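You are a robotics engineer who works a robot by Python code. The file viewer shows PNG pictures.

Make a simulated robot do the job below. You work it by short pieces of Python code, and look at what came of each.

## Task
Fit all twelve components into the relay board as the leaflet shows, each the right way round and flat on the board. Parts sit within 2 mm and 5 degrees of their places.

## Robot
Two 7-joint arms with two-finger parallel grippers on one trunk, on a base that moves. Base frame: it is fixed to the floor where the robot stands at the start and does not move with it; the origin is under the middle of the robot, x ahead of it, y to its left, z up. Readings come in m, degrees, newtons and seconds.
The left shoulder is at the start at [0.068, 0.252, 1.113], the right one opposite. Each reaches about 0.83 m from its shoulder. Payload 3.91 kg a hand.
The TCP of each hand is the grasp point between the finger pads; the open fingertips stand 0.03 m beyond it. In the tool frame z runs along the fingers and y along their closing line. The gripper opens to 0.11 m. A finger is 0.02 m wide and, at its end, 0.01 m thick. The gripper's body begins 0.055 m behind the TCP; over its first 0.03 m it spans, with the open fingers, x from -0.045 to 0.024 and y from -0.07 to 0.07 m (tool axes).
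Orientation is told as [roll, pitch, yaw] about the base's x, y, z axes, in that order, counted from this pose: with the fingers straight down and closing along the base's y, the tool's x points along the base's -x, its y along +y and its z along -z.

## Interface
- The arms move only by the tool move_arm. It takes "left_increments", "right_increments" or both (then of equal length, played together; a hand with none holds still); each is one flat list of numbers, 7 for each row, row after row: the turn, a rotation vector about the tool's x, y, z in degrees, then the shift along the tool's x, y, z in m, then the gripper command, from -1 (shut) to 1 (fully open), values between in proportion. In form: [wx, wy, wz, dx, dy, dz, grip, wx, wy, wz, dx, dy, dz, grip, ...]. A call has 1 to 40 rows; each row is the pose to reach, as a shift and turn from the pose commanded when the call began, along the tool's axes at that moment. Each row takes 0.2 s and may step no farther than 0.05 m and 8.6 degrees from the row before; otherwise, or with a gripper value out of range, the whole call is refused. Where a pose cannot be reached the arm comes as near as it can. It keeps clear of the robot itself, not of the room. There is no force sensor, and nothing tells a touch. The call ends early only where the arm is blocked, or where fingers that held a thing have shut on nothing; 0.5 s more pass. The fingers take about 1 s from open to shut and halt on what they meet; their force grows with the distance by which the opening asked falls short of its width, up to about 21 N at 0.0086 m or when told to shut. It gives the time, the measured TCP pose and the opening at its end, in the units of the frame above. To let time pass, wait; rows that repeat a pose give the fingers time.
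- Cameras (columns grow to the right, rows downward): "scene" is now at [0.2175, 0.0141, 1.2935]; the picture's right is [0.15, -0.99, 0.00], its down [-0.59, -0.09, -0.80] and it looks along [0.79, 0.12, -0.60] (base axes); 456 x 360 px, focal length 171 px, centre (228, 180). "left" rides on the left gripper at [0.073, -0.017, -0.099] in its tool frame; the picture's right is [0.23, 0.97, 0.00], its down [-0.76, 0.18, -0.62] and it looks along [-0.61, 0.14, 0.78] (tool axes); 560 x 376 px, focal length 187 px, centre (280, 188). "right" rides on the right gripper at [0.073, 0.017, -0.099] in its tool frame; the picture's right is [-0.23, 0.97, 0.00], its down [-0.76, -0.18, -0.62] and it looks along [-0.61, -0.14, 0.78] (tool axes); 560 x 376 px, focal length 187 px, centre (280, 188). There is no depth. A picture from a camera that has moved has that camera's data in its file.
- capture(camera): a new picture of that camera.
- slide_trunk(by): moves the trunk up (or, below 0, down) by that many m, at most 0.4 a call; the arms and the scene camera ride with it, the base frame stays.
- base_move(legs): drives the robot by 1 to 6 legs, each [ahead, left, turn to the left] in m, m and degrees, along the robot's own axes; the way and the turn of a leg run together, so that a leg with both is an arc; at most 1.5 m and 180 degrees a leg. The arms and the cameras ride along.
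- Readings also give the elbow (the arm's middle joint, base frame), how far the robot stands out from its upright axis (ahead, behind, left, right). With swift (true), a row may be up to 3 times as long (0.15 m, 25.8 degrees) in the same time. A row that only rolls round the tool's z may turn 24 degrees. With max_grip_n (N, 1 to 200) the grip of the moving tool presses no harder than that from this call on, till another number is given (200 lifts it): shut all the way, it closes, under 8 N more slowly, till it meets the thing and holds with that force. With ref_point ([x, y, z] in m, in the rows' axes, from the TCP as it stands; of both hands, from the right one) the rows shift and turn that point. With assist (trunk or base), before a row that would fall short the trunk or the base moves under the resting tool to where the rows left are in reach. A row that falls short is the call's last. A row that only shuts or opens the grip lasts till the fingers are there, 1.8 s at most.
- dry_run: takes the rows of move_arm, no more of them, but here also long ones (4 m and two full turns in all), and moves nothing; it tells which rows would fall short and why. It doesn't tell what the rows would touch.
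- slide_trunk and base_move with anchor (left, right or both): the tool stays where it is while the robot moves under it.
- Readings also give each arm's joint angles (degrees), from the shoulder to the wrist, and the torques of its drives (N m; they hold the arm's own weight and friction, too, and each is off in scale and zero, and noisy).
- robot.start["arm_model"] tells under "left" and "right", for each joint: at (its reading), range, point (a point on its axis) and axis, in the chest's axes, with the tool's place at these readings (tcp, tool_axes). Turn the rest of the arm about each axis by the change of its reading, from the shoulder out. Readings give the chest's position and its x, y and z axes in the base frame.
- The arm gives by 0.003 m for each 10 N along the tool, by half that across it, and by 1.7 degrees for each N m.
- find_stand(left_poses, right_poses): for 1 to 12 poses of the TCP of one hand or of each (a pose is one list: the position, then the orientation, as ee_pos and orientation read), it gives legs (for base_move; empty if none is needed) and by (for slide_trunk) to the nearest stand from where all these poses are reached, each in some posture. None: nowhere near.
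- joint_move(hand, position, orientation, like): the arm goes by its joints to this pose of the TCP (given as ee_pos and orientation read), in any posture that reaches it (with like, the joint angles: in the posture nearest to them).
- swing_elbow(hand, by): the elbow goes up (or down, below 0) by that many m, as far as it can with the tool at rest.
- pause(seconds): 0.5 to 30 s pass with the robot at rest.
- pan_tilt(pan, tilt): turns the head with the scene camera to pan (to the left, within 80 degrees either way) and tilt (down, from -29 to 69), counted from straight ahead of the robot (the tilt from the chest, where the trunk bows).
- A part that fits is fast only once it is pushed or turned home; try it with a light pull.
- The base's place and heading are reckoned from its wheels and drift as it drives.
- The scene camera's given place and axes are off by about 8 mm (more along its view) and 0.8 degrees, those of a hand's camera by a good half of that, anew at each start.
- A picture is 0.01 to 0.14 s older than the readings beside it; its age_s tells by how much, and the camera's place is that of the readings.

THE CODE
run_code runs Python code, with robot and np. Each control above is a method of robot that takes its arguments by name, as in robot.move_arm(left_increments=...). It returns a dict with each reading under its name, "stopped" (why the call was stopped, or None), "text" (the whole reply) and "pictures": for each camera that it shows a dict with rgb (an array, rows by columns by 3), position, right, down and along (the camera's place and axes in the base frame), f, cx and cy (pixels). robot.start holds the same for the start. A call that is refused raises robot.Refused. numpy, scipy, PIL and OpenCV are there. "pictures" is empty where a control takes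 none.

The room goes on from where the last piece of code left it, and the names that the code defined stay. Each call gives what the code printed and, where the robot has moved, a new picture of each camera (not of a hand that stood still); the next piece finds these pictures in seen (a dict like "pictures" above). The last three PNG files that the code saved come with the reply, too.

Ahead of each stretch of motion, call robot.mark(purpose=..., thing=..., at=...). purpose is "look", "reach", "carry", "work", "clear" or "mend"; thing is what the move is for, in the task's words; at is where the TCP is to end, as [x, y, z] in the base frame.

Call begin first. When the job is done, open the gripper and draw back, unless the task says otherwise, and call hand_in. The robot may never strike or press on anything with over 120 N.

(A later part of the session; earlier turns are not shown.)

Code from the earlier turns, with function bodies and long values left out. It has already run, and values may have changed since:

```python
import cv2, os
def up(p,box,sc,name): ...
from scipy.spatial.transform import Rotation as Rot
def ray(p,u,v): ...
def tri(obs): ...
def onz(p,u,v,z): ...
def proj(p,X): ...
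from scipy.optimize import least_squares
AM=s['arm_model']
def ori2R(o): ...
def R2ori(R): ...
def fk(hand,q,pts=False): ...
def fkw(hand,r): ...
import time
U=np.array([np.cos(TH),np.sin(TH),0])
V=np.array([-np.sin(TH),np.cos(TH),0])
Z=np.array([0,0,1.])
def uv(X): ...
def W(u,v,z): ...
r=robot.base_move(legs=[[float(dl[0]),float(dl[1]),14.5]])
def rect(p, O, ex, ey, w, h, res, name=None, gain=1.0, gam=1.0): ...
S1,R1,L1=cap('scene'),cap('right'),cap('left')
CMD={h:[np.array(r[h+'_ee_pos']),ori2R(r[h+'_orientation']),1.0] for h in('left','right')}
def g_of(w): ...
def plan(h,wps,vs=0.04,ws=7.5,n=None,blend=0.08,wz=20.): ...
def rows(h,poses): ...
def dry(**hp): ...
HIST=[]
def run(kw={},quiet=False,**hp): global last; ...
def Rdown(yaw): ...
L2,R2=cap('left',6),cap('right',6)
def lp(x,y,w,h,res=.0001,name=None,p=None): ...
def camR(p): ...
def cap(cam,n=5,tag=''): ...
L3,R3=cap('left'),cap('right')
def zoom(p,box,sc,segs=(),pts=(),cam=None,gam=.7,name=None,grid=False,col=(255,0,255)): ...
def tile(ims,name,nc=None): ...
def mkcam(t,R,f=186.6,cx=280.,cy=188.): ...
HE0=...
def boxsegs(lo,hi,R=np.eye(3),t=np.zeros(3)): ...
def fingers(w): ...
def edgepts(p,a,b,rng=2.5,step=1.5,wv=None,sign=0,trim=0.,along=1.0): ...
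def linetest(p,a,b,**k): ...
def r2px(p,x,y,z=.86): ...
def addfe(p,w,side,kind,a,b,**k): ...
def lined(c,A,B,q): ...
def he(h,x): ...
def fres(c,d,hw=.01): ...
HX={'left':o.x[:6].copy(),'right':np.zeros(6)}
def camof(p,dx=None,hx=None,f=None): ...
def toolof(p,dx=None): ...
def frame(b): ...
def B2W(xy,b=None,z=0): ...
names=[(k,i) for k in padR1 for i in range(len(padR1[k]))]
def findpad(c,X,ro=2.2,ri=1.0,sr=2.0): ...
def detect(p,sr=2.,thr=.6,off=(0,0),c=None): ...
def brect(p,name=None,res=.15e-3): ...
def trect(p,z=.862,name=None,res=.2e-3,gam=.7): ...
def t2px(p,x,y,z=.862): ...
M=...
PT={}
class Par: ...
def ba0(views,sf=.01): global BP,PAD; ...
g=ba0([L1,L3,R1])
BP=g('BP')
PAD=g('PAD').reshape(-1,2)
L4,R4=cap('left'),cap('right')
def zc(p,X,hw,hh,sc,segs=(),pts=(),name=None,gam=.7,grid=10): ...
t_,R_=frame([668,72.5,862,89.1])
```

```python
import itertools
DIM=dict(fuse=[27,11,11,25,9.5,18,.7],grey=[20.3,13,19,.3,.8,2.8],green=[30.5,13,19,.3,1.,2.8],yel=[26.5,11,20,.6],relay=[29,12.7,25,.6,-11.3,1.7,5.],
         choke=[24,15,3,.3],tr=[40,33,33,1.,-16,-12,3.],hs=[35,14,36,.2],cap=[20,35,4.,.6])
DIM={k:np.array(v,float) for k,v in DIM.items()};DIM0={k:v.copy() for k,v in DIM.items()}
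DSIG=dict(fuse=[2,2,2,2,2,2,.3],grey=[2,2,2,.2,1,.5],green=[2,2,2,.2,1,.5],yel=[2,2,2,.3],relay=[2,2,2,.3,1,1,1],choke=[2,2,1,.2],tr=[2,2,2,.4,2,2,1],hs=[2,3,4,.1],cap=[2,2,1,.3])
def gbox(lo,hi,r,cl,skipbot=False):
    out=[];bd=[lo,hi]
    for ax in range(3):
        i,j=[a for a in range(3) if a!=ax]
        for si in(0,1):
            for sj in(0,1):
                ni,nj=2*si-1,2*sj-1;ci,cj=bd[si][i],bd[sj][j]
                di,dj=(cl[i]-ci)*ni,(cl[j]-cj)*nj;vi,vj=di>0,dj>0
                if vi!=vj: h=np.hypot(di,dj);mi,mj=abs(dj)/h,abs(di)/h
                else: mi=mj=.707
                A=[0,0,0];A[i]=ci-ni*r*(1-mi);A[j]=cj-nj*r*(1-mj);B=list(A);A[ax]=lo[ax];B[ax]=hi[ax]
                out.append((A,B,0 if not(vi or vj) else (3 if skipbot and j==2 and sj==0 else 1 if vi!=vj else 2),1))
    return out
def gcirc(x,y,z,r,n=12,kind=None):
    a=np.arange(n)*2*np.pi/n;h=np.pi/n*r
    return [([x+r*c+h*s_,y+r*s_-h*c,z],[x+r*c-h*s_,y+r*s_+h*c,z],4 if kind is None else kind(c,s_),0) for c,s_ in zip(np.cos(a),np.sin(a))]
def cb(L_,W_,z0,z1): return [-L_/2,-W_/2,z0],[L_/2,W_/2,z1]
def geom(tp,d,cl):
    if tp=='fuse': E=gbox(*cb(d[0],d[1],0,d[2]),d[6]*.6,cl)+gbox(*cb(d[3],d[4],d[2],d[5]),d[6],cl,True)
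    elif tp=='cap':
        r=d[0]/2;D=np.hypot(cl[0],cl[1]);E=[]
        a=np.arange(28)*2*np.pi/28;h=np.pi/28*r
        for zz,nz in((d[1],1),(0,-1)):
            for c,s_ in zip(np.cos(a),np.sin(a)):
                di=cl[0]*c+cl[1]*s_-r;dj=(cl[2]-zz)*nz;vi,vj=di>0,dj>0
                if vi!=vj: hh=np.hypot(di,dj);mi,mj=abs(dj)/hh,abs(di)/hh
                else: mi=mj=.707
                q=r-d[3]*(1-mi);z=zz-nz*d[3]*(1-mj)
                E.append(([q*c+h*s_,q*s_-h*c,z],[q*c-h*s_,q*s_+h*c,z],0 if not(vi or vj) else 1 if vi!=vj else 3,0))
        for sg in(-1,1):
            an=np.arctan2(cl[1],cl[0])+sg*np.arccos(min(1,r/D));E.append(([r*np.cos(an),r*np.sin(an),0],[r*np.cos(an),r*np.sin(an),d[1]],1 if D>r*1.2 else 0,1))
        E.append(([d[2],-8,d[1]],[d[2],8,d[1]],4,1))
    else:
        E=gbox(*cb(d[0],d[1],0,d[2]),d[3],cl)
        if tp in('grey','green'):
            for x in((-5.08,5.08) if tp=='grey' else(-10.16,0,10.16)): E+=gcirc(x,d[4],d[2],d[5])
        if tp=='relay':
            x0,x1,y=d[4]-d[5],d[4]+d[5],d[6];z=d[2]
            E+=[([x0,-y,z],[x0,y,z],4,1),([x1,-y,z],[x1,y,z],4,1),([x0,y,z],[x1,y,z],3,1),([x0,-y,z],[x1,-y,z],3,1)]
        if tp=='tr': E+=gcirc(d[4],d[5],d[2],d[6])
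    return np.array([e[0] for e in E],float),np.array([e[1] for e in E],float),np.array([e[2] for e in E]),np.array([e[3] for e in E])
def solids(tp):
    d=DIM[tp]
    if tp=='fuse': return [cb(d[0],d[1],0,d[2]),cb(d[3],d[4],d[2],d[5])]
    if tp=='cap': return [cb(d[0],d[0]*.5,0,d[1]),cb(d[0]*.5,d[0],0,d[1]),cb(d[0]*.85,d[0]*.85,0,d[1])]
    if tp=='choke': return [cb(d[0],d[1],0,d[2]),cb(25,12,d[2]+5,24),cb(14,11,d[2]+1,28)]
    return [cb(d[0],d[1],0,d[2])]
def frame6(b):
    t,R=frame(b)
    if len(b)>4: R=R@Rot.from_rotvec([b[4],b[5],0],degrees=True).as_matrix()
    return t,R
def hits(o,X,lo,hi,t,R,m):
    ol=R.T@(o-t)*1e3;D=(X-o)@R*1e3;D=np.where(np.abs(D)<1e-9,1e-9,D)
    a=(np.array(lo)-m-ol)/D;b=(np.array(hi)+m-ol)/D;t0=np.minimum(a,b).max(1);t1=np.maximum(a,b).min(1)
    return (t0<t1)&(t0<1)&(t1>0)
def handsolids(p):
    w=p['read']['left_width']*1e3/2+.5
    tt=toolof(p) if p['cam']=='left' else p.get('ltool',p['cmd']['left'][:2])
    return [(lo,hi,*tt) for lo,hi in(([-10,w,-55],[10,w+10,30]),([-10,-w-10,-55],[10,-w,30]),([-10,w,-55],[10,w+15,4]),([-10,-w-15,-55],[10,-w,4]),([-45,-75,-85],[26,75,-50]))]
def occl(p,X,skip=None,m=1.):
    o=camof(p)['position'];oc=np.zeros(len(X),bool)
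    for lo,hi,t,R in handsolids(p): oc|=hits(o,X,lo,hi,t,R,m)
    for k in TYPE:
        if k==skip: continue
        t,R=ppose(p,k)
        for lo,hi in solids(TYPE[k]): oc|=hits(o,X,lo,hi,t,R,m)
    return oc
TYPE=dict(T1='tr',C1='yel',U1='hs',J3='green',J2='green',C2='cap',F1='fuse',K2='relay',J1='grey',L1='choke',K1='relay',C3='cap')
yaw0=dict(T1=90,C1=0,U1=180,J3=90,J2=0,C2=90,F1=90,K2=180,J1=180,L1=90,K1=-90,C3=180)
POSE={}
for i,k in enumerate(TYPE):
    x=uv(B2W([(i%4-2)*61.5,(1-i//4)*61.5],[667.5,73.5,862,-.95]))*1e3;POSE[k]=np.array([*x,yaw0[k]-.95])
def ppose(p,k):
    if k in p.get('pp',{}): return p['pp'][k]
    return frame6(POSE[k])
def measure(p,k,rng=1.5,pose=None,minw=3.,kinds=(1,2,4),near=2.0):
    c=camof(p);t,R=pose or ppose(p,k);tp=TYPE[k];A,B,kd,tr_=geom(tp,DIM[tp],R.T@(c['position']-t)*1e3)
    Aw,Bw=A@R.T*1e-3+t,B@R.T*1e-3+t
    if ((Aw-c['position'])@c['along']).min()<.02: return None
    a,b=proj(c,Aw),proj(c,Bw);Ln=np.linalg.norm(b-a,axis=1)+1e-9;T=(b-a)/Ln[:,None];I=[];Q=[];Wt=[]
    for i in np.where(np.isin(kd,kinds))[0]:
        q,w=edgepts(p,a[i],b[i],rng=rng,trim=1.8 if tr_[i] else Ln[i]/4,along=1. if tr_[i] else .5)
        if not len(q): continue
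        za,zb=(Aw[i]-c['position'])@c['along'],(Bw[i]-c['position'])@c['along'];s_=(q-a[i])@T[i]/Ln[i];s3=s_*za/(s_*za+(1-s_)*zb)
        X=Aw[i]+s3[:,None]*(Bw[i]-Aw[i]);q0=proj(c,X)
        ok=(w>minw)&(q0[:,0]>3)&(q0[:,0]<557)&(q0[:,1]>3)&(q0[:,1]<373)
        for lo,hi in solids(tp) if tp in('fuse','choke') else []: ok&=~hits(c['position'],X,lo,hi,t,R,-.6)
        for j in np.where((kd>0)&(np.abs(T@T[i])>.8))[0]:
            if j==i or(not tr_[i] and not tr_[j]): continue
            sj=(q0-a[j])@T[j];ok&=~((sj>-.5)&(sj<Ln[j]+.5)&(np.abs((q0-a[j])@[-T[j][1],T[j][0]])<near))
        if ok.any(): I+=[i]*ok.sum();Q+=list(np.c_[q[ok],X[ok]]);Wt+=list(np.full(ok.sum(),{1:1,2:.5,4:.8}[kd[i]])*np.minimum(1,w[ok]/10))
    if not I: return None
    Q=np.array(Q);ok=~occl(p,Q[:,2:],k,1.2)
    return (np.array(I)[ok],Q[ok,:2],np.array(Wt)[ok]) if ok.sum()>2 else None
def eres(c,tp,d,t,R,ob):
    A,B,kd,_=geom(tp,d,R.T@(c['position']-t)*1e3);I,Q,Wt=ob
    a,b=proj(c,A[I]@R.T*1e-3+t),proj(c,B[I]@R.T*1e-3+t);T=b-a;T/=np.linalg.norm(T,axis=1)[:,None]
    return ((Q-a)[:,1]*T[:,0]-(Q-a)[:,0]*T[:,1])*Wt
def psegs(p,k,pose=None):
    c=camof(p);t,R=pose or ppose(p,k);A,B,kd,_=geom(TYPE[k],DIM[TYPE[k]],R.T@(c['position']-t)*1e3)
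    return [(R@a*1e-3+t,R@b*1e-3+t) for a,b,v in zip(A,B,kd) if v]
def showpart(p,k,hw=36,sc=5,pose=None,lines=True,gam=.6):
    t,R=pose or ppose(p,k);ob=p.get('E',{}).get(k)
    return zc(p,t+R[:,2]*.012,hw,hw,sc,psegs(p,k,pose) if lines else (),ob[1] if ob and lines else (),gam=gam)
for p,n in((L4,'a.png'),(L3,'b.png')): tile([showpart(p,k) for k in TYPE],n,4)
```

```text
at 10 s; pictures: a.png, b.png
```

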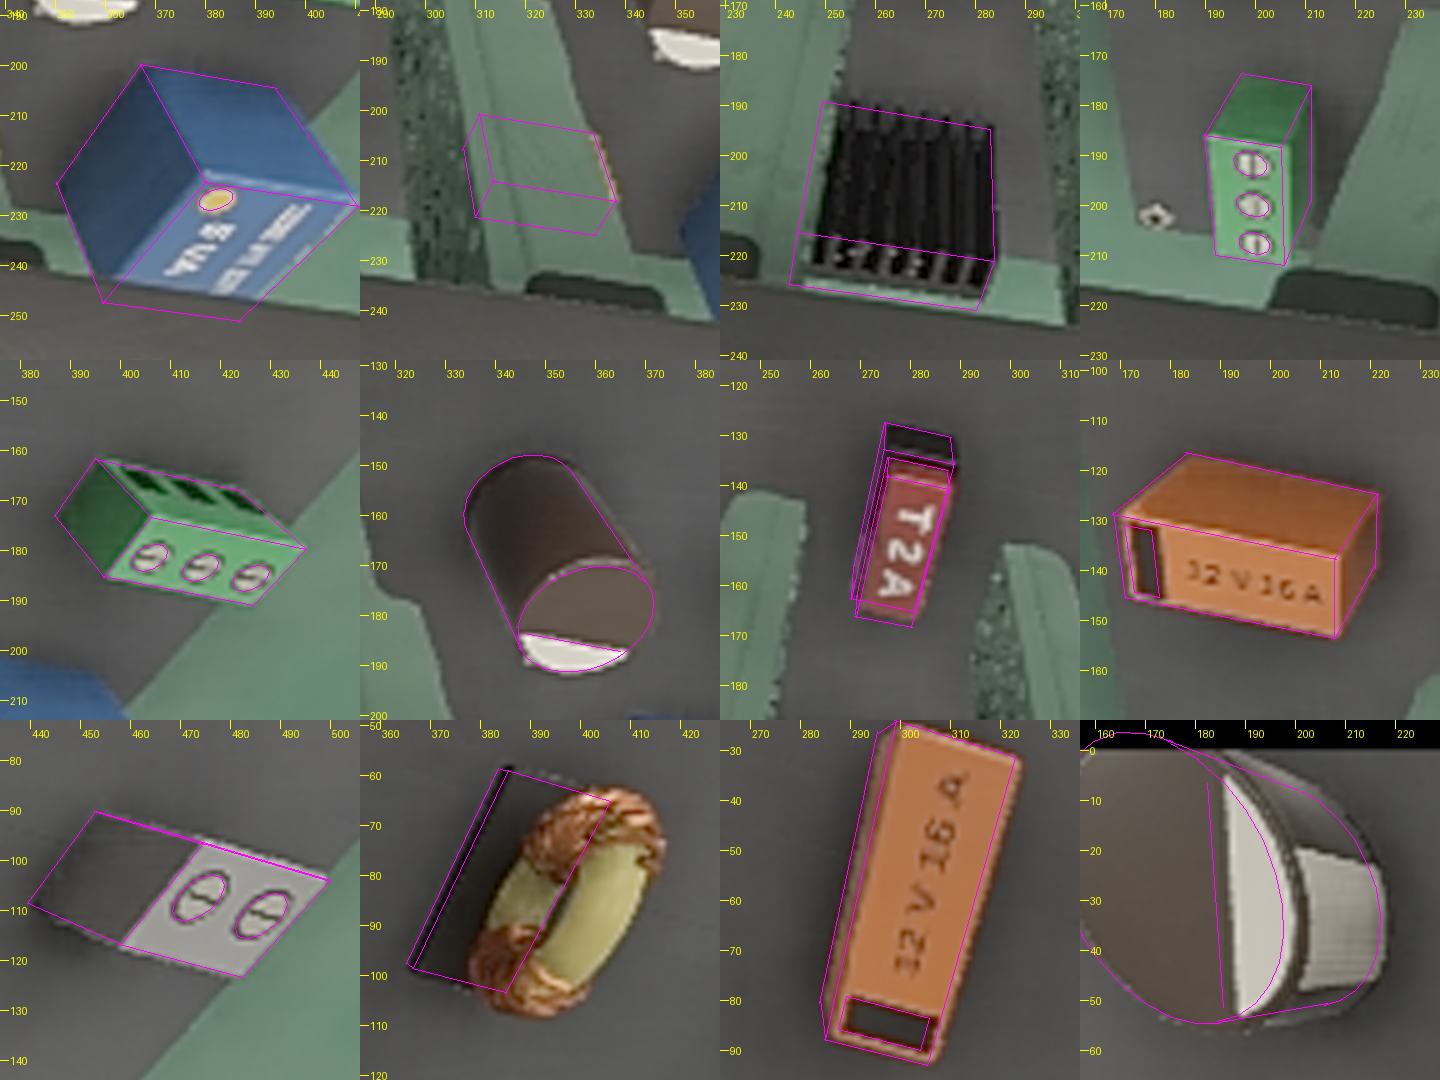

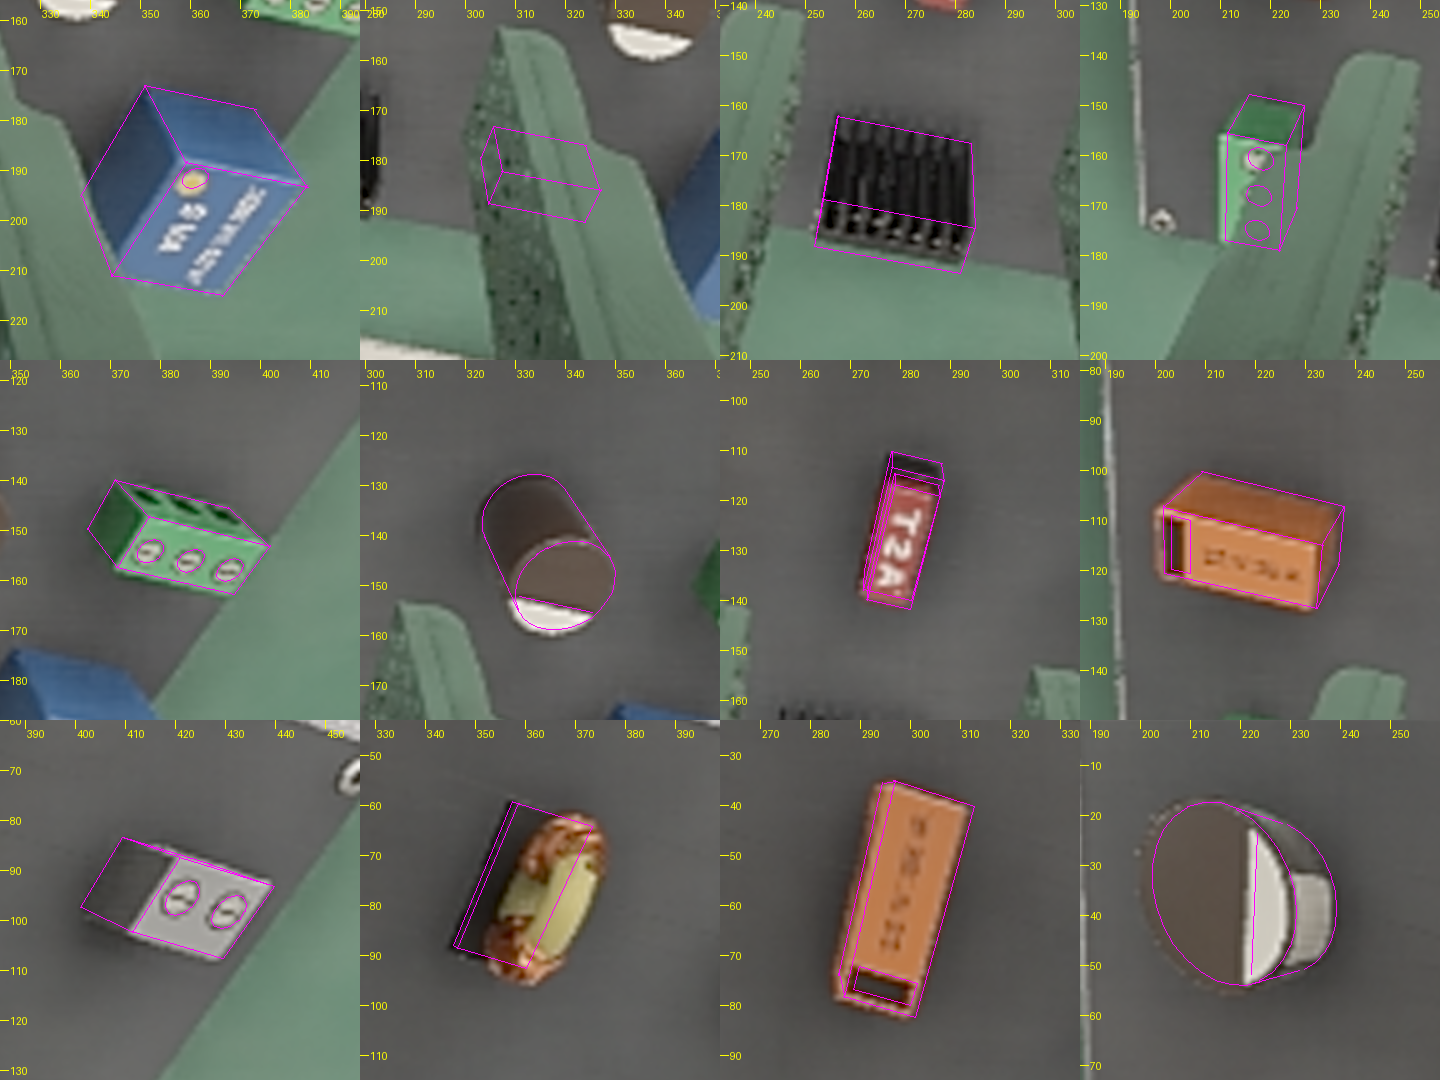

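```python
def solve(X,blocks,free,iters=6,verbose=False):
    idx={};n=0
    for k in free: idx[k]=np.arange(n,n+len(X[k]));n+=len(X[k])
    for it in range(iters):
        H=np.zeros((n,n));gv=np.zeros(n);cost=0
        for fn,keys,rob in blocks:
            ks=[k for k in keys if k in idx]
            if not ks: continue
            args=[np.array(X[k],float) for k in keys];r0=fn(*args);J=[];ii=[]
            for a_i,k in enumerate(keys):
                if k not in idx: continue
                for j in range(len(X[k])):
                    a=list(args);a[a_i]=args[a_i].copy();a[a_i][j]+=1e-4;J.append((fn(*a)-r0)/1e-4);ii.append(idx[k][j])
            J=np.array(J).T;w=1/(1+(r0/1.5)**2) if rob else np.ones(len(r0));ii=np.array(ii)
            if rob: w=w*rob
            H[np.ix_(ii,ii)]+=J.T@(J*w[:,None]);gv[ii]+=J.T@(w*r0);cost+=(w*r0**2).sum()
        H+=np.eye(n)*1e-6;st=-np.linalg.solve(H,gv)
        for k in free: X[k]=np.array(X[k],float)+st[idx[k]]
        if verbose: print(it,round(cost,1),np.abs(st).max().round(3))
        if np.abs(st).max()<.004: break
    sd=np.sqrt(np.diag(np.linalg.inv(H)));return {k:sd[idx[k]] for k in free},cost
def prior(k,m,sg): m=np.array(m,float);sg=np.array(sg,float);return (lambda x:(x-m)/sg,[k],0)
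TRAY=np.array([667.5,73.5,862,-.95,61.5]);FD=np.array([.5,-.33]);SLOT={k:i for i,k in enumerate(TYPE)};TPOSE={k:POSE[k].copy() for k in TYPE}
def slotpose(k,T):
    i=SLOT[k];x=uv(B2W([(i%4-2)*T[4],(1-i//4)*T[4]],T))*1e3;return np.array([*x,yaw0[k]+T[3]])
PAD0=PAD.copy()
def ba(views,iters=6,show=True):
    global BP,PAD,TRAY,FD
    X={'left':HX['left'],'right':HX['right'],'fd':FD,'BP':BP,'TRAY':TRAY};Bk=[]
    for h in HX: Bk.append(prior(h,np.zeros(6),[5,5,5,.5,.5,.5]))
    Bk+=[prior('fd',[0,0],1),(lambda hx,fd:np.concatenate(fres(mkcam(*he('left',hx)),fd[0],.01+fd[1]*1e-3))/.3,['left','fd'],.08)]
    for i in range(len(PAD)): X['pad',i]=PAD[i];Bk.append(prior(('pad',i),PAD0[i],PADSIG))
    for tp in DIM: X['d',tp]=DIM[tp];Bk.append(prior(('d',tp),DIM0[tp],DSIG[tp]))
    for k in TYPE: X['p',k]=TPOSE[k];Bk.append((lambda b,T,k=k:(b-slotpose(k,T))/[.4,.4,.15,.7],[('p',k),'TRAY'],0))
    for k in PT: X['pt',k]=PT[k];Bk.append(prior(('pt',k),PT[k],10))
    for p in views:
        v=('v',p['id']);h=p['cam'];X[v]=p.get('dx',np.zeros(6));Bk.append(prior(v,np.zeros(6),p.get('vs',[.7,.7,.7,.12,.12,.12])))
        for i,q in p.get('pads',{}).items(): Bk.append((lambda dx,hx,b,xy,p=p,q=q:(proj(camof(p,dx,hx),B2W(xy,b))-q)/p['sig'],[v,h,'BP',('pad',i)],1))
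        for k,q in p.get('pts',{}).items(): Bk.append((lambda dx,hx,x,p=p,q=q:(proj(camof(p,dx,hx),x*1e-3)-q)/.35,[v,h,('pt',k)],1))
        for k,ob in p.get('TE',{}).items(): Bk.append((lambda dx,hx,b,d,p=p,k=k,ob=ob:eres(camof(p,dx,hx),TYPE[k],d,*frame6(b),ob)/.2,[v,h,('p',k),('d',TYPE[k])],.25))
    sd,cost=solve(X,Bk,list(X),iters)
    for h in HX: HX[h]=X[h]
    FD,BP,TRAY=X['fd'],X['BP'],X['TRAY'];PAD=np.array([X['pad',i] for i in range(len(PAD))])
    for tp in DIM: DIM[tp]=X['d',tp]
    for k in TYPE:
        TPOSE[k]=X['p',k]
        if k in ONTRAY: POSE[k]=TPOSE[k].copy()
    for k in PT: PT[k]=X['pt',k]
    for p in views: p['dx']=X['v',p['id']]
    if show:
        print('cost',cost)
        for k in X:
            if k[0] not in('pad','pt'): print(k,X[k].round(2),'+-',sd[k].round(2),(X[k]-slotpose(k[1],TRAY)).round(2) if k[0]=='p' else '')
PADSIG=1.;ONTRAY=set(TYPE)
def meas_tray(p,rng):
    p.setdefault('ontray',set(ONTRAY));p['TE']={}
    for k in p['ontray']:
        ob=measure(p,k,rng,pose=frame6(TPOSE[k]))
        if ob: p['TE'][k]=ob
    p.setdefault('E',{}).update(p['TE'])
L4['pts']={k:t2px(L4,*v) for k,v in dict(sFL=(125,986),sBR=(1326,125)).items()}
L4['pads']={k:v[0] for k,v in detect(L4,4,.7).items()};L4['sig']=.15;print(L4['pads'])
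DIM['hs'][1]=12;DIM['fuse'][3]=23.5
t=time.time()
for i,rng in enumerate((2.2,1.5,1.)):
    for p in(L1,L3,L4,R1): meas_tray(p,rng)
    ba([L1,L3,L4,R1],4,i==2)
print(time.time()-t)
for p,n in((L4,'a.png'),(L3,'b.png')): tile([showpart(p,k) for k in TYPE],n,4)
```

```text
{0: array([ 43.4282, 158.079 ]), 1: array([ 28.321 , 134.1027])}
cost 459.7469729874033
left [-4.81  3.06  6.99 -0.43  0.23  0.26] +- [0.32 0.31 0.52 0.08 0.1  0.14] 
right [-3.4   5.27  4.38 -0.13  0.62 -0.39] +- [1.3  1.12 1.14 0.14 0.16 0.19] 
fd [ 0.53 -0.3 ] +- [0.14 0.16] 
BP [ 656.68 -173.39  879.36   -0.46] +- [0.87 0.76 0.84 0.25] 
TRAY [666.95  73.29 862.25  -0.91  61.47] +- [0.57 0.47 0.85 0.17 0.16] 
('d', 'fuse') [27.16 11.46 12.4  25.79  8.78 17.96  0.68] +- [0.39 0.35 1.43 0.81 0.63 0.71 0.3 ] 
('d', 'grey') [20.17 13.87 18.97  0.53  0.94  2.48] +- [0.21 0.77 0.17 0.18 0.39 0.05] 
('d', 'green') [30.3  13.76 18.77  0.51  1.15  2.3 ] +- [0.23 0.13 0.15 0.18 0.07 0.05] 
('d', 'yel') [26.48 12.38 19.61  0.61] +- [0.56 0.33 0.49 0.29] 
('d', 'relay') [ 28.83  13.03  24.61   0.62 -11.53   1.96   5.  ] +- [0.11 0.08 0.18 0.15 0.07 0.05 1.  ] 
('d', 'choke') [24.94 14.39  3.3   0.28] +- [0.17 0.66 0.32 0.2 ] 
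('d', 'tr') [ 41.1   35.21  30.95   1.19 -13.86 -10.69   3.37] +- [0.27 0.3  0.25 0.35 0.21 0.22 0.11] 
('d', 'hs') [34.1  12.04 36.17  0.17] +- [0.32 0.24 0.32 0.1 ] 
('d', 'cap') [20.53 34.8   4.43  0.05] +- [0.08 0.21 0.06 0.17] 
('p', 'T1') [730.67 195.65 862.31  88.87] +- [0.72 0.59 0.86 0.31] [ 0.32  0.41  0.07 -0.22]
('p', 'C1') [729.67 133.79 862.25  -0.92] +- [0.67 0.59 0.86 0.61] [ 0.29  0.02  0.   -0.01]
('p', 'U1') [726.53  72.56 862.09 178.94] +- [0.63 0.5  0.86 0.43] [-1.88  0.25 -0.16 -0.16]
('p', 'J3') [727.7   10.71 862.35  88.97] +- [0.65 0.51 0.86 0.47] [ 0.27 -0.14  0.1  -0.12]
('p', 'J2') [668.98 196.31 862.28  -0.89] +- [0.65 0.56 0.86 0.29] [0.09 0.1  0.04 0.01]
('p', 'C2') [668.01 134.75 862.26  89.09] +- [0.58 0.48 0.86 0.65] [0.09 0.01 0.01 0.  ]
('p', 'F1') [667.    73.31 862.25  89.08] +- [0.59 0.47 0.86 0.62] [ 0.05  0.02  0.01 -0.01]
('p', 'K2') [666.18  11.67 862.26 179.16] +- [0.58 0.48 0.85 0.3 ] [ 0.21 -0.16  0.01  0.06]
('p', 'J1') [607.48 197.32 862.28 179.59] +- [0.73 0.58 0.86 0.35] [0.05 0.14 0.03 0.5 ]
('p', 'L1') [606.72 135.35 862.24  88.94] +- [0.56 0.58 0.86 0.54] [ 0.26 -0.37 -0.01 -0.15]
('p', 'K1') [605.55  74.26 862.23 -90.97] +- [0.52 0.47 0.86 0.22] [ 0.07  0.   -0.02 -0.07]
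('p', 'C3') [604.69  12.51 862.15 178.83] +- [0.54 0.49 0.85 0.45] [ 0.17 -0.29 -0.09 -0.27]
('v', 2) [ 0.32 -0.12  0.29 -0.04 -0.06 -0.02] +- [0.56 0.52 0.58 0.08 0.09 0.07] 
('v', 5) [-0.24  1.05 -0.64 -0.03 -0.03 -0.07] +- [0.44 0.43 0.43 0.07 0.08 0.07] 
('v', 7) [-0.15 -1.03  0.44  0.05  0.11  0.07] +- [0.45 0.44 0.47 0.07 0.08 0.07] 
('v', 1) [ 0.07  0.1  -0.09  0.    0.04  0.02] +- [0.69 0.69 0.69 0.12 0.12 0.12] 
5.196467399597168
at 10 s; pictures: a.png, b.png
```

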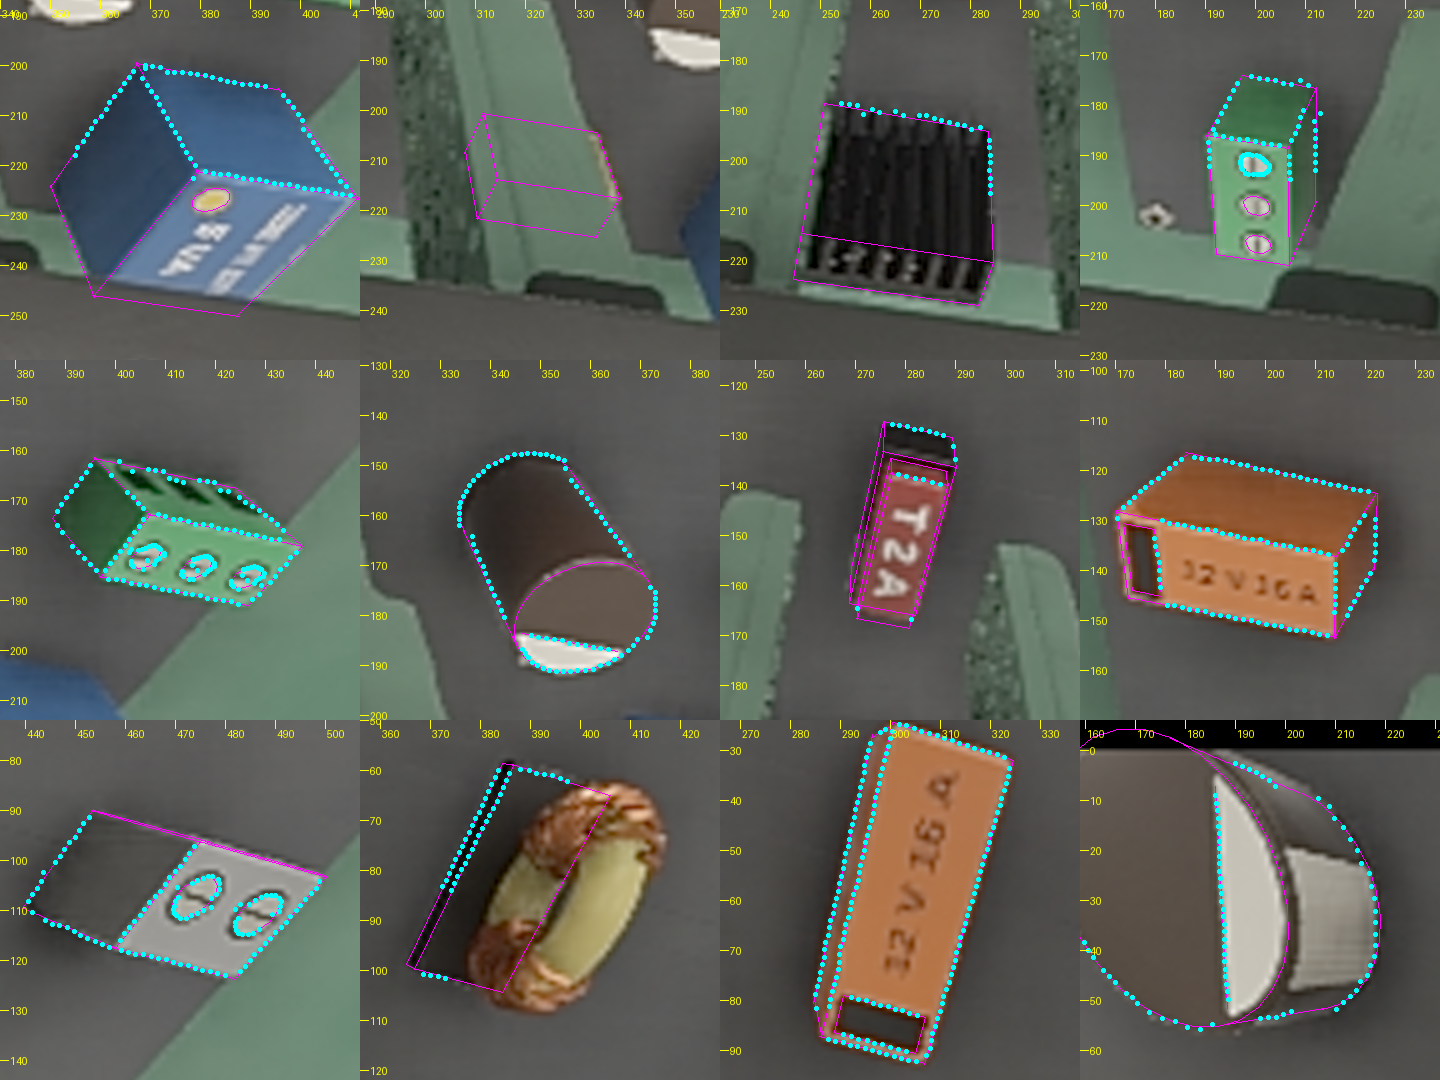

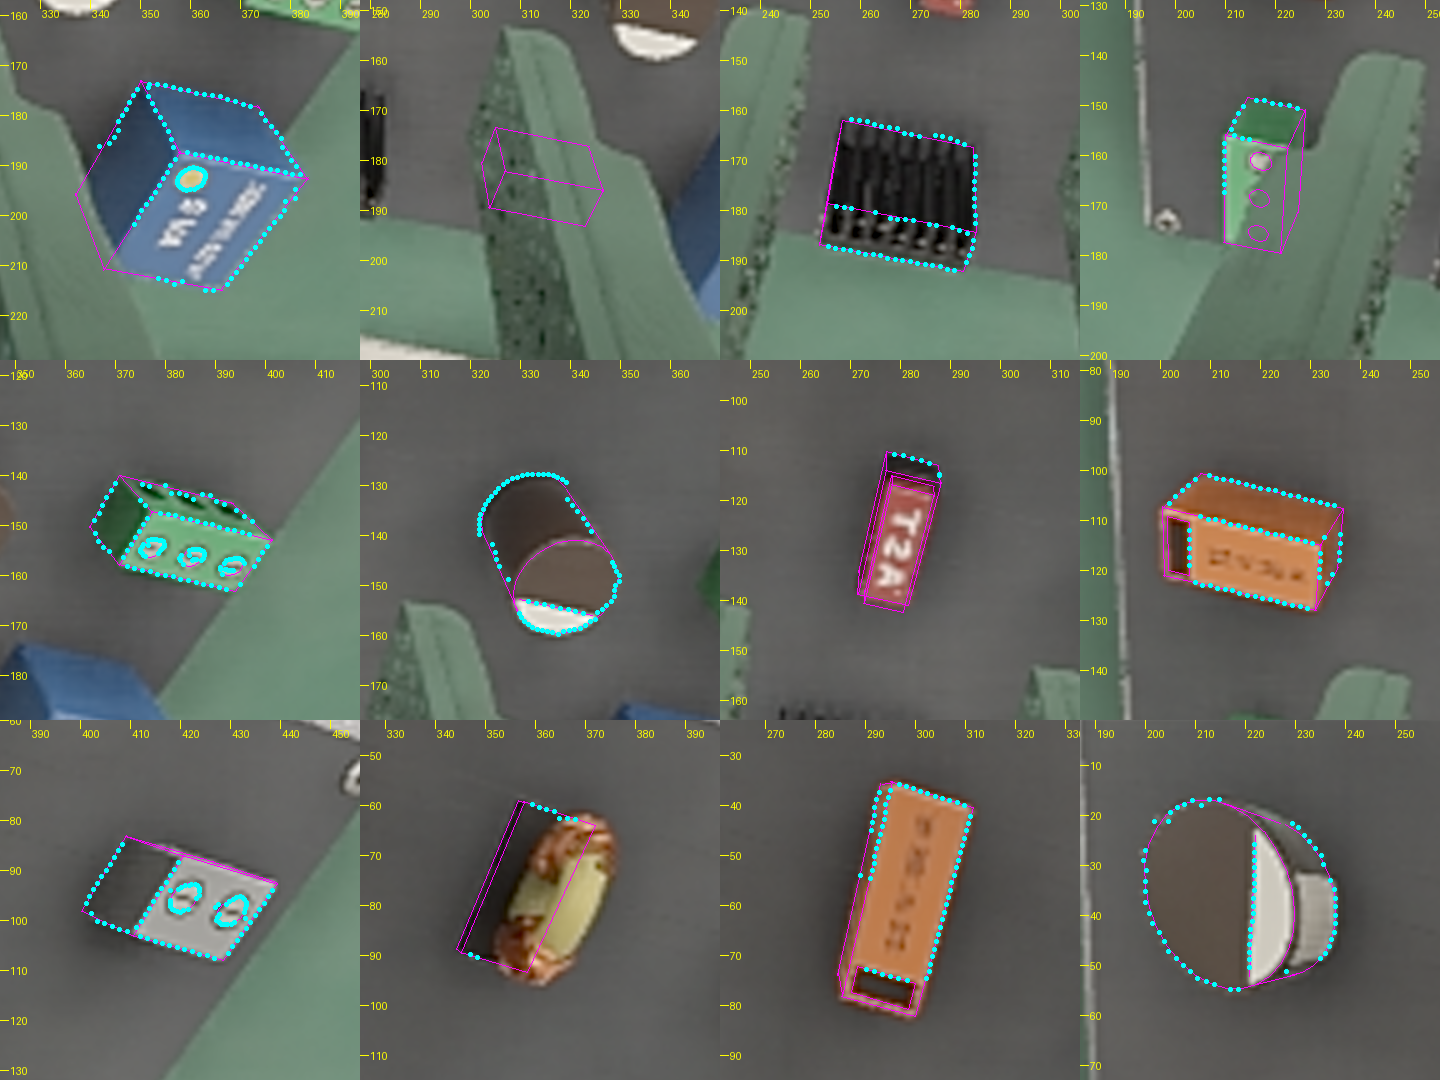

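```python
CH=np.mean([x[1]['chest position'] for x in HIST]+[r['chest position']],0);CA=np.mean([x[1]['chest axes'] for x in HIST]+[r['chest axes']],0)
def fkerr(rd,cmd,h='left'):
    p,R=fkw(h,{**rd,'chest position':CH,'chest axes':CA});return np.r_[uv(p-cmd[h][0])*1e3,uv(np.degrees(Rot.from_matrix(R@cmd[h][1].T).as_rotvec()))].round(2)
for p in(L1,L2,L3,L4):
    print(p['id'],fkerr(p['read'],p['cmd']),p.get('dx'),p['read']['robot x, y, heading'],p['read']['chest position'],p['read']['trunk travel left (down, up)'])
    print('   camread',uv(p['position']-p['cmd']['left'][0]-p['cmd']['left'][1]@HE0['left'][0])*1e3)
def shift(a,b,box):
    x0,y0,x1,y1=box;g=lambda p:cv2.GaussianBlur(p['img'].mean(2)[y0:y1,x0:x1].astype(np.float32),(0,0),.6)
    return cv2.findTransformECC(g(a),g(b),np.eye(2,3,dtype=np.float32),cv2.MOTION_TRANSLATION,(3,100,1e-6),None,1)[1][:,2]
print(shift(R2,R3,(205,110,345,190)),shift(R3,R4,(205,110,345,190)))
```

```text
2 [ 1.86 -0.23  0.11  0.02 -0.06  0.11] [ 0.317  -0.121   0.2891 -0.0408 -0.0569 -0.022 ] [0.1921, -0.125, 13.8] [0.2436, -0.117, 1.1223] [-0.378, 0.137]
   camread [-0.9913  0.0703  1.2701]
3 [ 0.91  0.36  1.79  0.08  0.13 -0.07] None [0.1922, -0.1251, 13.8] [0.2438, -0.117, 1.1222] [-0.378, 0.137]
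   camread [ 0.7971 -0.8944  1.2659]
5 [ 1.32  0.52 -1.04  0.1  -0.15 -0.07] [-0.2369  1.0507 -0.638  -0.0295 -0.0288 -0.071 ] [0.1922, -0.1251, 13.8] [0.2441, -0.1169, 1.1219] [-0.378, 0.137]
   camread [ 0.0479  0.9173 -0.2   ]
7 [ 1.66 -0.85 -0.18  0.17  0.12  0.19] [-0.1469 -1.0311  0.4354  0.0489  0.1075  0.0706] [0.1922, -0.1251, 13.8] [0.2441, -0.117, 1.1219] [-0.378, 0.137]
   camread [ 0.1935 -0.9702 -0.7   ]
[ 0.1687 -0.5975] [0.045  0.2515]
at 10 s; pictures: none, as the robot has not moved
```

```python
def fkerr(rd,cmd,h='left'):
    p,R=fkw(h,rd);return np.r_[uv(p-cmd[h][0])*1e3,uv(np.degrees(Rot.from_matrix(R@cmd[h][1].T).as_rotvec()))].round(2)
def locate(p,rngs=(2.5,1.5,1.),pads=True,tray=True,show=True,sr=2.5):
    """pose of one view against the fixed map"""
    h=p['cam'];m=fkerr(p['read'],p['cmd'],h)-FKB[h];p['fk']=m;p.setdefault('dx',m.copy());p.setdefault('sig',.15 if h=='left' else .3);p.setdefault('ontray',set(ONTRAY))
    for n_,rng in enumerate(rngs):
        if tray: meas_tray(p,rng)
        if pads:
            D=detect(p,sr if n_==0 else 1.,.72);Xp=B2W(PAD);oc=occl(p,Xp+Z*1e-4,None,2.5);p['pads']={k:v[0] for k,v in D.items() if not oc[k]}
        X={'v':p['dx']};Bk=[prior('v',m,[1.5,1.5,1.5,.2,.2,.2])]
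        if p.get('pads'): Bk.append((lambda dx:(proj(camof(p,dx),B2W(PAD[list(p['pads'])]))-np.array(list(p['pads'].values()))).ravel()/p['sig'],['v'],1))
        for k,ob in p.get('TE',{}).items(): Bk.append((lambda dx,k=k,ob=ob:eres(camof(p,dx),TYPE[k],DIM[TYPE[k]],*frame6(TPOSE[k]),ob)/.2,['v'],.25))
        sd,cost=solve(X,Bk,['v']);p['dx']=X['v']
    if show: print('view',p['id'],'dx',p['dx'].round(2),'+-',sd['v'].round(2),'fk',m.round(2),'pads',len(p.get('pads',{})),'parts',len(p.get('TE',{})),'cost',round(cost,1))
FKB={'left':np.mean([fkerr(p['read'],p['cmd'])-p['dx'] for p in(L3,L4)],0),'right':fkerr(R4['read'],R4['cmd'],'right')};print(FKB)
robot.mark(purpose='reach',thing='fuse',at=list(W(.667,.0733,.8963)))
tp=W(.66715,.0743,.8959);R=Rdown(-.95)
ps=plan('left',[(tp,R,g_of(.022))],vs=.012)+[(tp,R,-1.)]
rr=run(left=ps)
L5=cap('left');locate(L5)
def intool(p,k,pose=None):
    t,R=pose or ppose(p,k);tp,tR=toolof(p);return tR.T@(t-tp),tR.T@R
print(intool(L5,'F1'))
tile([showpart(L5,'F1',30,11),showpart(L5,'F1',30,11,lines=False)],'a.png')
```

```text
{'left': array([ 1.8119, -0.1798, -0.8287,  0.1203, -0.0394,  0.0602]), 'right': array([ 3.03, -0.87, -1.87, -0.06, -0.02,  0.01])}
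left t 11.1 uvz [0.6684 0.0756 0.8982] err mm [1.26 1.25 2.3 ] deg [0.   0.   0.25] w 0.0109 
   q [-34.2, 138.6, 48.3, 104.0, 105.6, -64.0, 51.5] tq [17.31, 1.91, 6.36, -0.68, -0.06, -0.11, -0.01]
view 9 dx [-0.54  0.35  1.65  0.04  0.2   0.11] +- [0.02 0.02 0.04 0.02 0.03 0.01] fk [-0.39  0.4   1.54 -0.05  0.09  0.12] pads 0 parts 10 cost 115.3
(array([-0.0005, -0.0014,  0.0353]), array([[-1.    , -0.0014,  0.0035],
       [-0.0014,  1.    ,  0.0006],
       [-0.0035,  0.0006, -1.    ]]))
at 11 s; pictures: scene, right, left, a.png
```

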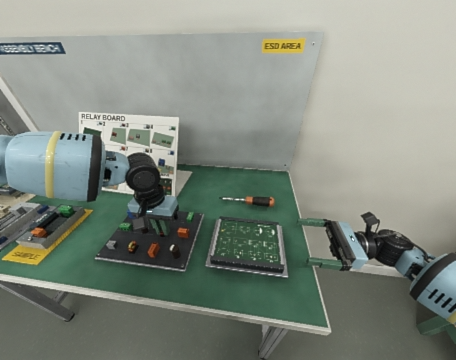

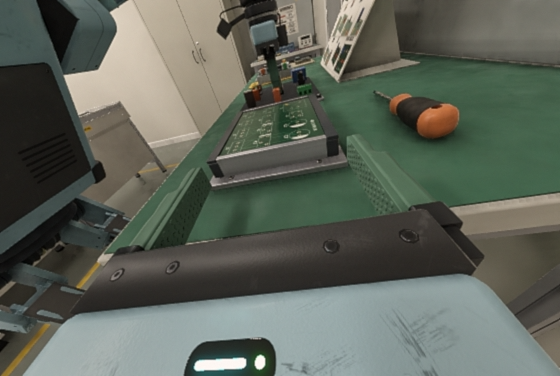

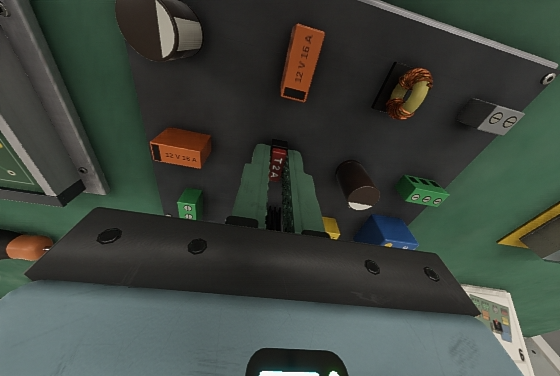

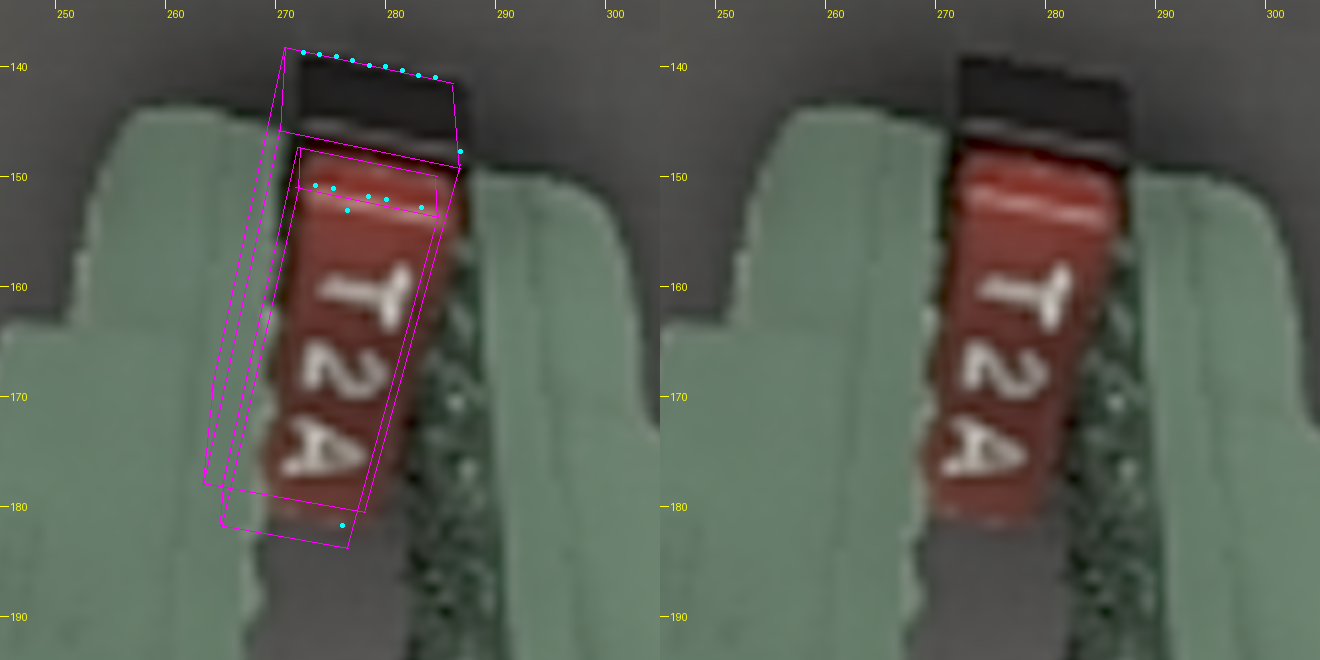

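```python
YAW=[-.95]
def arc(p1,yaw1,g1,ztop,rise=.014,drop=.008,vup=.012,vs=.035,ws=8.2,gstart=None):
    """lift straight, swing over with rounded corners, come down straight; tool kept upright"""
    p0,_,g0=CMD['left'];y0=YAW[0]
    a=p0+Z*rise;d=p1+Z*drop;b=np.r_[p0[:2],max(ztop,a[2])];c=np.r_[p1[:2],max(ztop,d[2])]
    Lh=np.linalg.norm(c-b);e=(c-b)/Lh;k=min(.03,Lh/2)
    tt=np.linspace(0,1,30)[:,None];bz=lambda A,B,C:(1-tt)**2*A+2*tt*(1-tt)*B+tt**2*C;ln=lambda A,B:A+(B-A)*tt
    mid=np.vstack([bz(a,b,b+e*k),ln(b+e*k,c-e*k),bz(c-e*k,c,d)])
    sm=np.r_[0,np.cumsum(np.linalg.norm(np.diff(mid,axis=0)*[1,1,1.3],axis=1))];sm/=sm[-1]
    P=np.vstack([ln(p0,a),mid,ln(d,p1)]);F=np.r_[np.zeros(30),sm,np.ones(30)]
    dP=np.diff(P,axis=0);vz=np.r_[np.full(30,vup),np.full(89,.022),np.full(30,vup)]
    cst=np.maximum(np.hypot(np.linalg.norm(dP[:,:2],axis=1)/vs,dP[:,2]/vz),np.abs(np.diff(F)*(yaw1-y0))/ws)+1e-9;cst=np.r_[0,np.cumsum(cst)]
    N=int(np.ceil(cst[-1]+1));w=np.ones(N);w[0]=w[-1]=.5;ts=np.cumsum(w)/w.sum()*cst[-1];out=[]
    for x in ts:
        f=np.interp(x,cst,F);out.append((np.array([np.interp(x,cst,P[:,i]) for i in range(3)]),Rdown(y0+(yaw1-y0)*f),float(g0+(g1-g0)*f)))
    return out
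def padc(k): return PAD[[i for i,n in enumerate(names) if n[0]==k]].mean(0)
tgt=B2W(padc('F1'));print(uv(tgt))
yaw1=-90+BP[3]
ps=arc(tgt+Z*(.0353+.014),yaw1,-1,.953);print(len(ps));d=dry(left=ps)
if d.get('every row is in reach') is not None or 'every row' in d['text']:
    robot.mark(purpose='carry',thing='fuse',at=list(tgt+Z*.0353))
    rr=run(left=ps);YAW[0]=yaw1
    L6,R6=cap('left'),cap('right');ONTRAY.discard('F1')
    print(fkerr(rr,CMD)-FKB['left'])
    up(L6,(0,0,560,250),2.8,'a.png');zoom(R6,(190,60,350,190),9,name='b.png',grid=10)
```

```text
[ 0.6216 -0.1124  0.8794]
14
left hand would fall short: row 10, 11, 12, 13, 14 (row 10: joint 2 at its end (1 is at the shoulder); short by 0.009 m and 3.0 degrees; another posture of the arm reaches the last pose; with assist the robot looks for a place from which the rows are in reach)
at 11 s; pictures: scene
```

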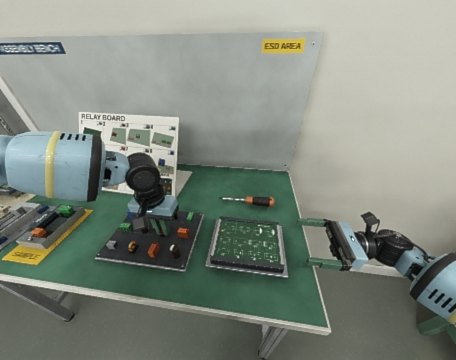

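```python
Cc=np.array(rr['chest axes']).T;cc_=np.array(rr['chest position']);LIM=np.array(AM['left']['range'])
def fkb(q,h='left'):
    p,R,P=fk(h,q,True);return Cc@p+cc_,Cc@R,P@Cc.T+cc_
def ik(p,R,q0,ez=None):
    def f(q):
        a,b,P=fkb(q);return np.r_[(a-p)*1e3,np.degrees(Rot.from_matrix(b@R.T).as_rotvec())*3,(q-q0)*.002,0 if ez is None else (P[3][2]-ez)*100]
    o=least_squares(f,np.array(q0,float));return o.x
print(rr['left_elbow'])
for nm,x in dict(fuse=(.667,.073,.9),J1=(.607,.197,.9),T1=(.73,.195,.91),F1=(.622,-.112,.93),C3=(.697,-.24,.93),J3=(.62,-.24,.93),hi=(.62,-.11,1.02)).items():
    for ez in(1.2,1.12,1.05):
        print(nm,ez,ik(W(*x),Rdown(0),[130,20,-100,90,100,-80,50],ez).round(0))
qa=ik(W(.63,.09,1.02),Rdown(0),rr['left_joint angles']);print(qa)
for x in((.62,-.11,1.02),(.62,.0,1.02)):
  for ez in(1.2,1.12):
    qb=ik(W(*x),Rdown(-90),[130,20,-100,90,100,-80,-40],ez);print(qb.round(0))
    print(np.array([np.r_[uv(fkb(qa+(qb-qa)*t)[0]),uv(fkb(qa+(qb-qa)*t)[1][:,2])] for t in np.linspace(0,1,7)]).round(2))
```

```text
[0.3883, 0.3885, 1.216]
fuse 1.2 [ 143.   44. -126.  104.  103.  -68.   54.]
fuse 1.12 [122.  50. -97. 104.  90. -84.  56.]
fuse 1.05 [102.  48. -71. 104.  80. -98.  54.]
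J1 1.2 [ 159.   63. -144.  114.   99.  -68.   42.]
J1 1.12 [ 125.   72. -101.  114.   89.  -84.   43.]
J1 1.05 [ 86.  69. -55. 114.  81. -98.  42.]
T1 1.2 [ 145.   47. -134.   84.  111.  -69.   27.]
T1 1.12 [122.  54. -96.  84.  92. -86.  31.]
T1 1.05 [ 100.   51.  -63.   84.   77. -101.   29.]
F1 1.2 [ 137.   22. -110.  105.  103.  -74.   79.]
F1 1.12 [120.  25. -90. 105.  91. -90.  81.]
F1 1.05 [ 106.   23.  -73.  105.   81. -104.   80.]
C3 1.2 [ 137.   -5. -117.   67.  119.  -72.   64.]
C3 1.12 [120.  -1. -91.  67.  92. -90.  69.]
C3 1.05 [ 106.   -4.  -68.   67.   69. -105.   66.]
J3 1.2 [ 136.    1. -109.   87.  109.  -73.   82.]
J3 1.12 [120.   3. -90.  87.  91. -90.  85.]
J3 1.05 [ 107.    2.  -74.   87.   77. -104.   83.]
hi 1.2 [135.  25. -93. 103. 105. -90.  79.]
hi 1.12 [ 119.   23.  -73.  103.   94. -107.   81.]
hi 1.05 [ 105.   17.  -56.  103.   82. -122.   81.]
[-18.6308 131.4     52.4355 110.604  114.2637 -78.4089  51.0981]
[135.  25. -93. 103. 105. -90. -11.]
[[ 0.63  0.09  1.02 -0.    0.   -1.  ]
 [ 0.61  0.24  1.04  0.09 -0.07 -0.99]
 [ 0.58  0.28  1.    0.14 -0.29 -0.95]
 [ 0.6   0.22  0.96  0.09 -0.53 -0.84]
 [ 0.63  0.08  0.96 -0.06 -0.6  -0.8 ]
 [ 0.63 -0.04  0.99 -0.16 -0.42 -0.9 ]
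 [ 0.62 -0.11  1.02  0.   -0.   -1.  ]]
[ 119.   23.  -73.  103.   94. -107.   -9.]
[[ 0.63  0.09  1.02 -0.    0.   -1.  ]
 [ 0.61  0.24  1.04  0.07 -0.03 -1.  ]
 [ 0.58  0.29  1.    0.09 -0.21 -0.97]
 [ 0.59  0.25  0.95  0.04 -0.42 -0.91]
 [ 0.62  0.13  0.94 -0.08 -0.51 -0.86]
 [ 0.64 -0.01  0.97 -0.16 -0.36 -0.92]
 [ 0.62 -0.11  1.02  0.   -0.   -1.  ]]
[139.  42. -98. 111. 106. -90. -21.]
[[ 0.63  0.09  1.02 -0.    0.   -1.  ]
 [ 0.61  0.23  1.05  0.08 -0.02 -1.  ]
 [ 0.57  0.28  1.02  0.12 -0.19 -0.97]
 [ 0.58  0.24  0.98  0.1  -0.4  -0.91]
 [ 0.61  0.14  0.97 -0.01 -0.49 -0.87]
 [ 0.62  0.05  0.99 -0.09 -0.35 -0.93]
 [ 0.62 -0.    1.02  0.   -0.   -1.  ]]
[ 118.   41.  -72.  111.   96. -106.  -18.]
[[ 0.63  0.09  1.02 -0.    0.   -1.  ]
 [ 0.61  0.22  1.05  0.06  0.01 -1.  ]
 [ 0.57  0.29  1.02  0.07 -0.12 -0.99]
 [ 0.57  0.26  0.98  0.05 -0.29 -0.95]
 [ 0.59  0.18  0.96 -0.03 -0.38 -0.92]
 [ 0.62  0.08  0.98 -0.09 -0.29 -0.95]
 [ 0.62 -0.    1.02  0.   -0.   -1.  ]]
at 11 s; pictures: none, as the robot has not moved
```

```python
p0=CMD['left'][0];R=Rdown(-.95)
robot.mark(purpose='carry',thing='fuse',at=list(tgt+Z*.0353))
ps=plan('left',[(p0+Z*.014,R,-1,.01),(W(.645,.07,1.04),R,-1)])
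rr=run(left=ps)
L6=cap('left');ONTRAY.discard('F1');L6['pp']={'F1':(toolof(L6)[0]-Z*.035,frame6(TPOSE['F1'])[1])};locate(L6)
tile([zoom(L5,(250,130,310,190),11,gam=.6,grid=10),zoom(L6,(250,130,310,190),11,gam=.6,grid=10)],'a.png')
qa=np.array(rr['left_joint angles']);pj=W(.62,-.01,1.03);qb=ik(pj,Rdown(yaw1),[130,20,-100,90,100,-80,-40],1.22);print(qb.round(0))
print(np.array([np.r_[uv(fkb(qa+(qb-qa)*t)[0]),uv(fkb(qa+(qb-qa)*t)[1][:,2]),uv(fkb(qa+(qb-qa)*t)[2][3])] for t in np.linspace(0,1,9)]).round(3))
```

```text
left t 12.8 uvz [0.647  0.0708 1.0391] err mm [ 2.05  0.85 -0.9 ] deg [0.1  0.2  0.25] w 0.0108 
   q [-19.3, 136.1, 54.4, 105.3, 117.2, -79.7, 49.5] tq [15.08, 3.95, 6.22, -2.28, -0.07, -0.09, -0.08]
view 10 dx [ 1.62  0.98 -1.32 -0.    0.06  0.16] +- [0.19 0.1  0.09 0.02 0.06 0.01] fk [ 1.21  1.41 -0.73 -0.    0.15  0.15] pads 26 parts 9 cost 109.1
[ 143.   40. -101.  110.  109.  -88.  -22.]
[[ 0.648  0.071  1.038 -0.002  0.002 -1.     0.433  0.288  1.271]
 [ 0.633  0.197  1.073  0.081  0.012 -0.997  0.346  0.342  1.278]
 [ 0.597  0.277  1.067  0.127 -0.09  -0.988  0.277  0.382  1.24 ]
 [ 0.577  0.295  1.029  0.149 -0.261 -0.954  0.249  0.405  1.174]
 [ 0.586  0.254  0.991  0.123 -0.433 -0.893  0.268  0.409  1.108]
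 [ 0.609  0.175  0.978  0.039 -0.529 -0.848  0.325  0.394  1.07 ]
 [ 0.623  0.086  0.989 -0.061 -0.493 -0.868  0.398  0.363  1.078]
 [ 0.622  0.017  1.009 -0.092 -0.307 -0.947  0.458  0.319  1.133]
 [ 0.62  -0.01   1.03   0.    -0.    -1.     0.482  0.266  1.22 ]]
at 13 s; pictures: scene, right, left, a.png
```

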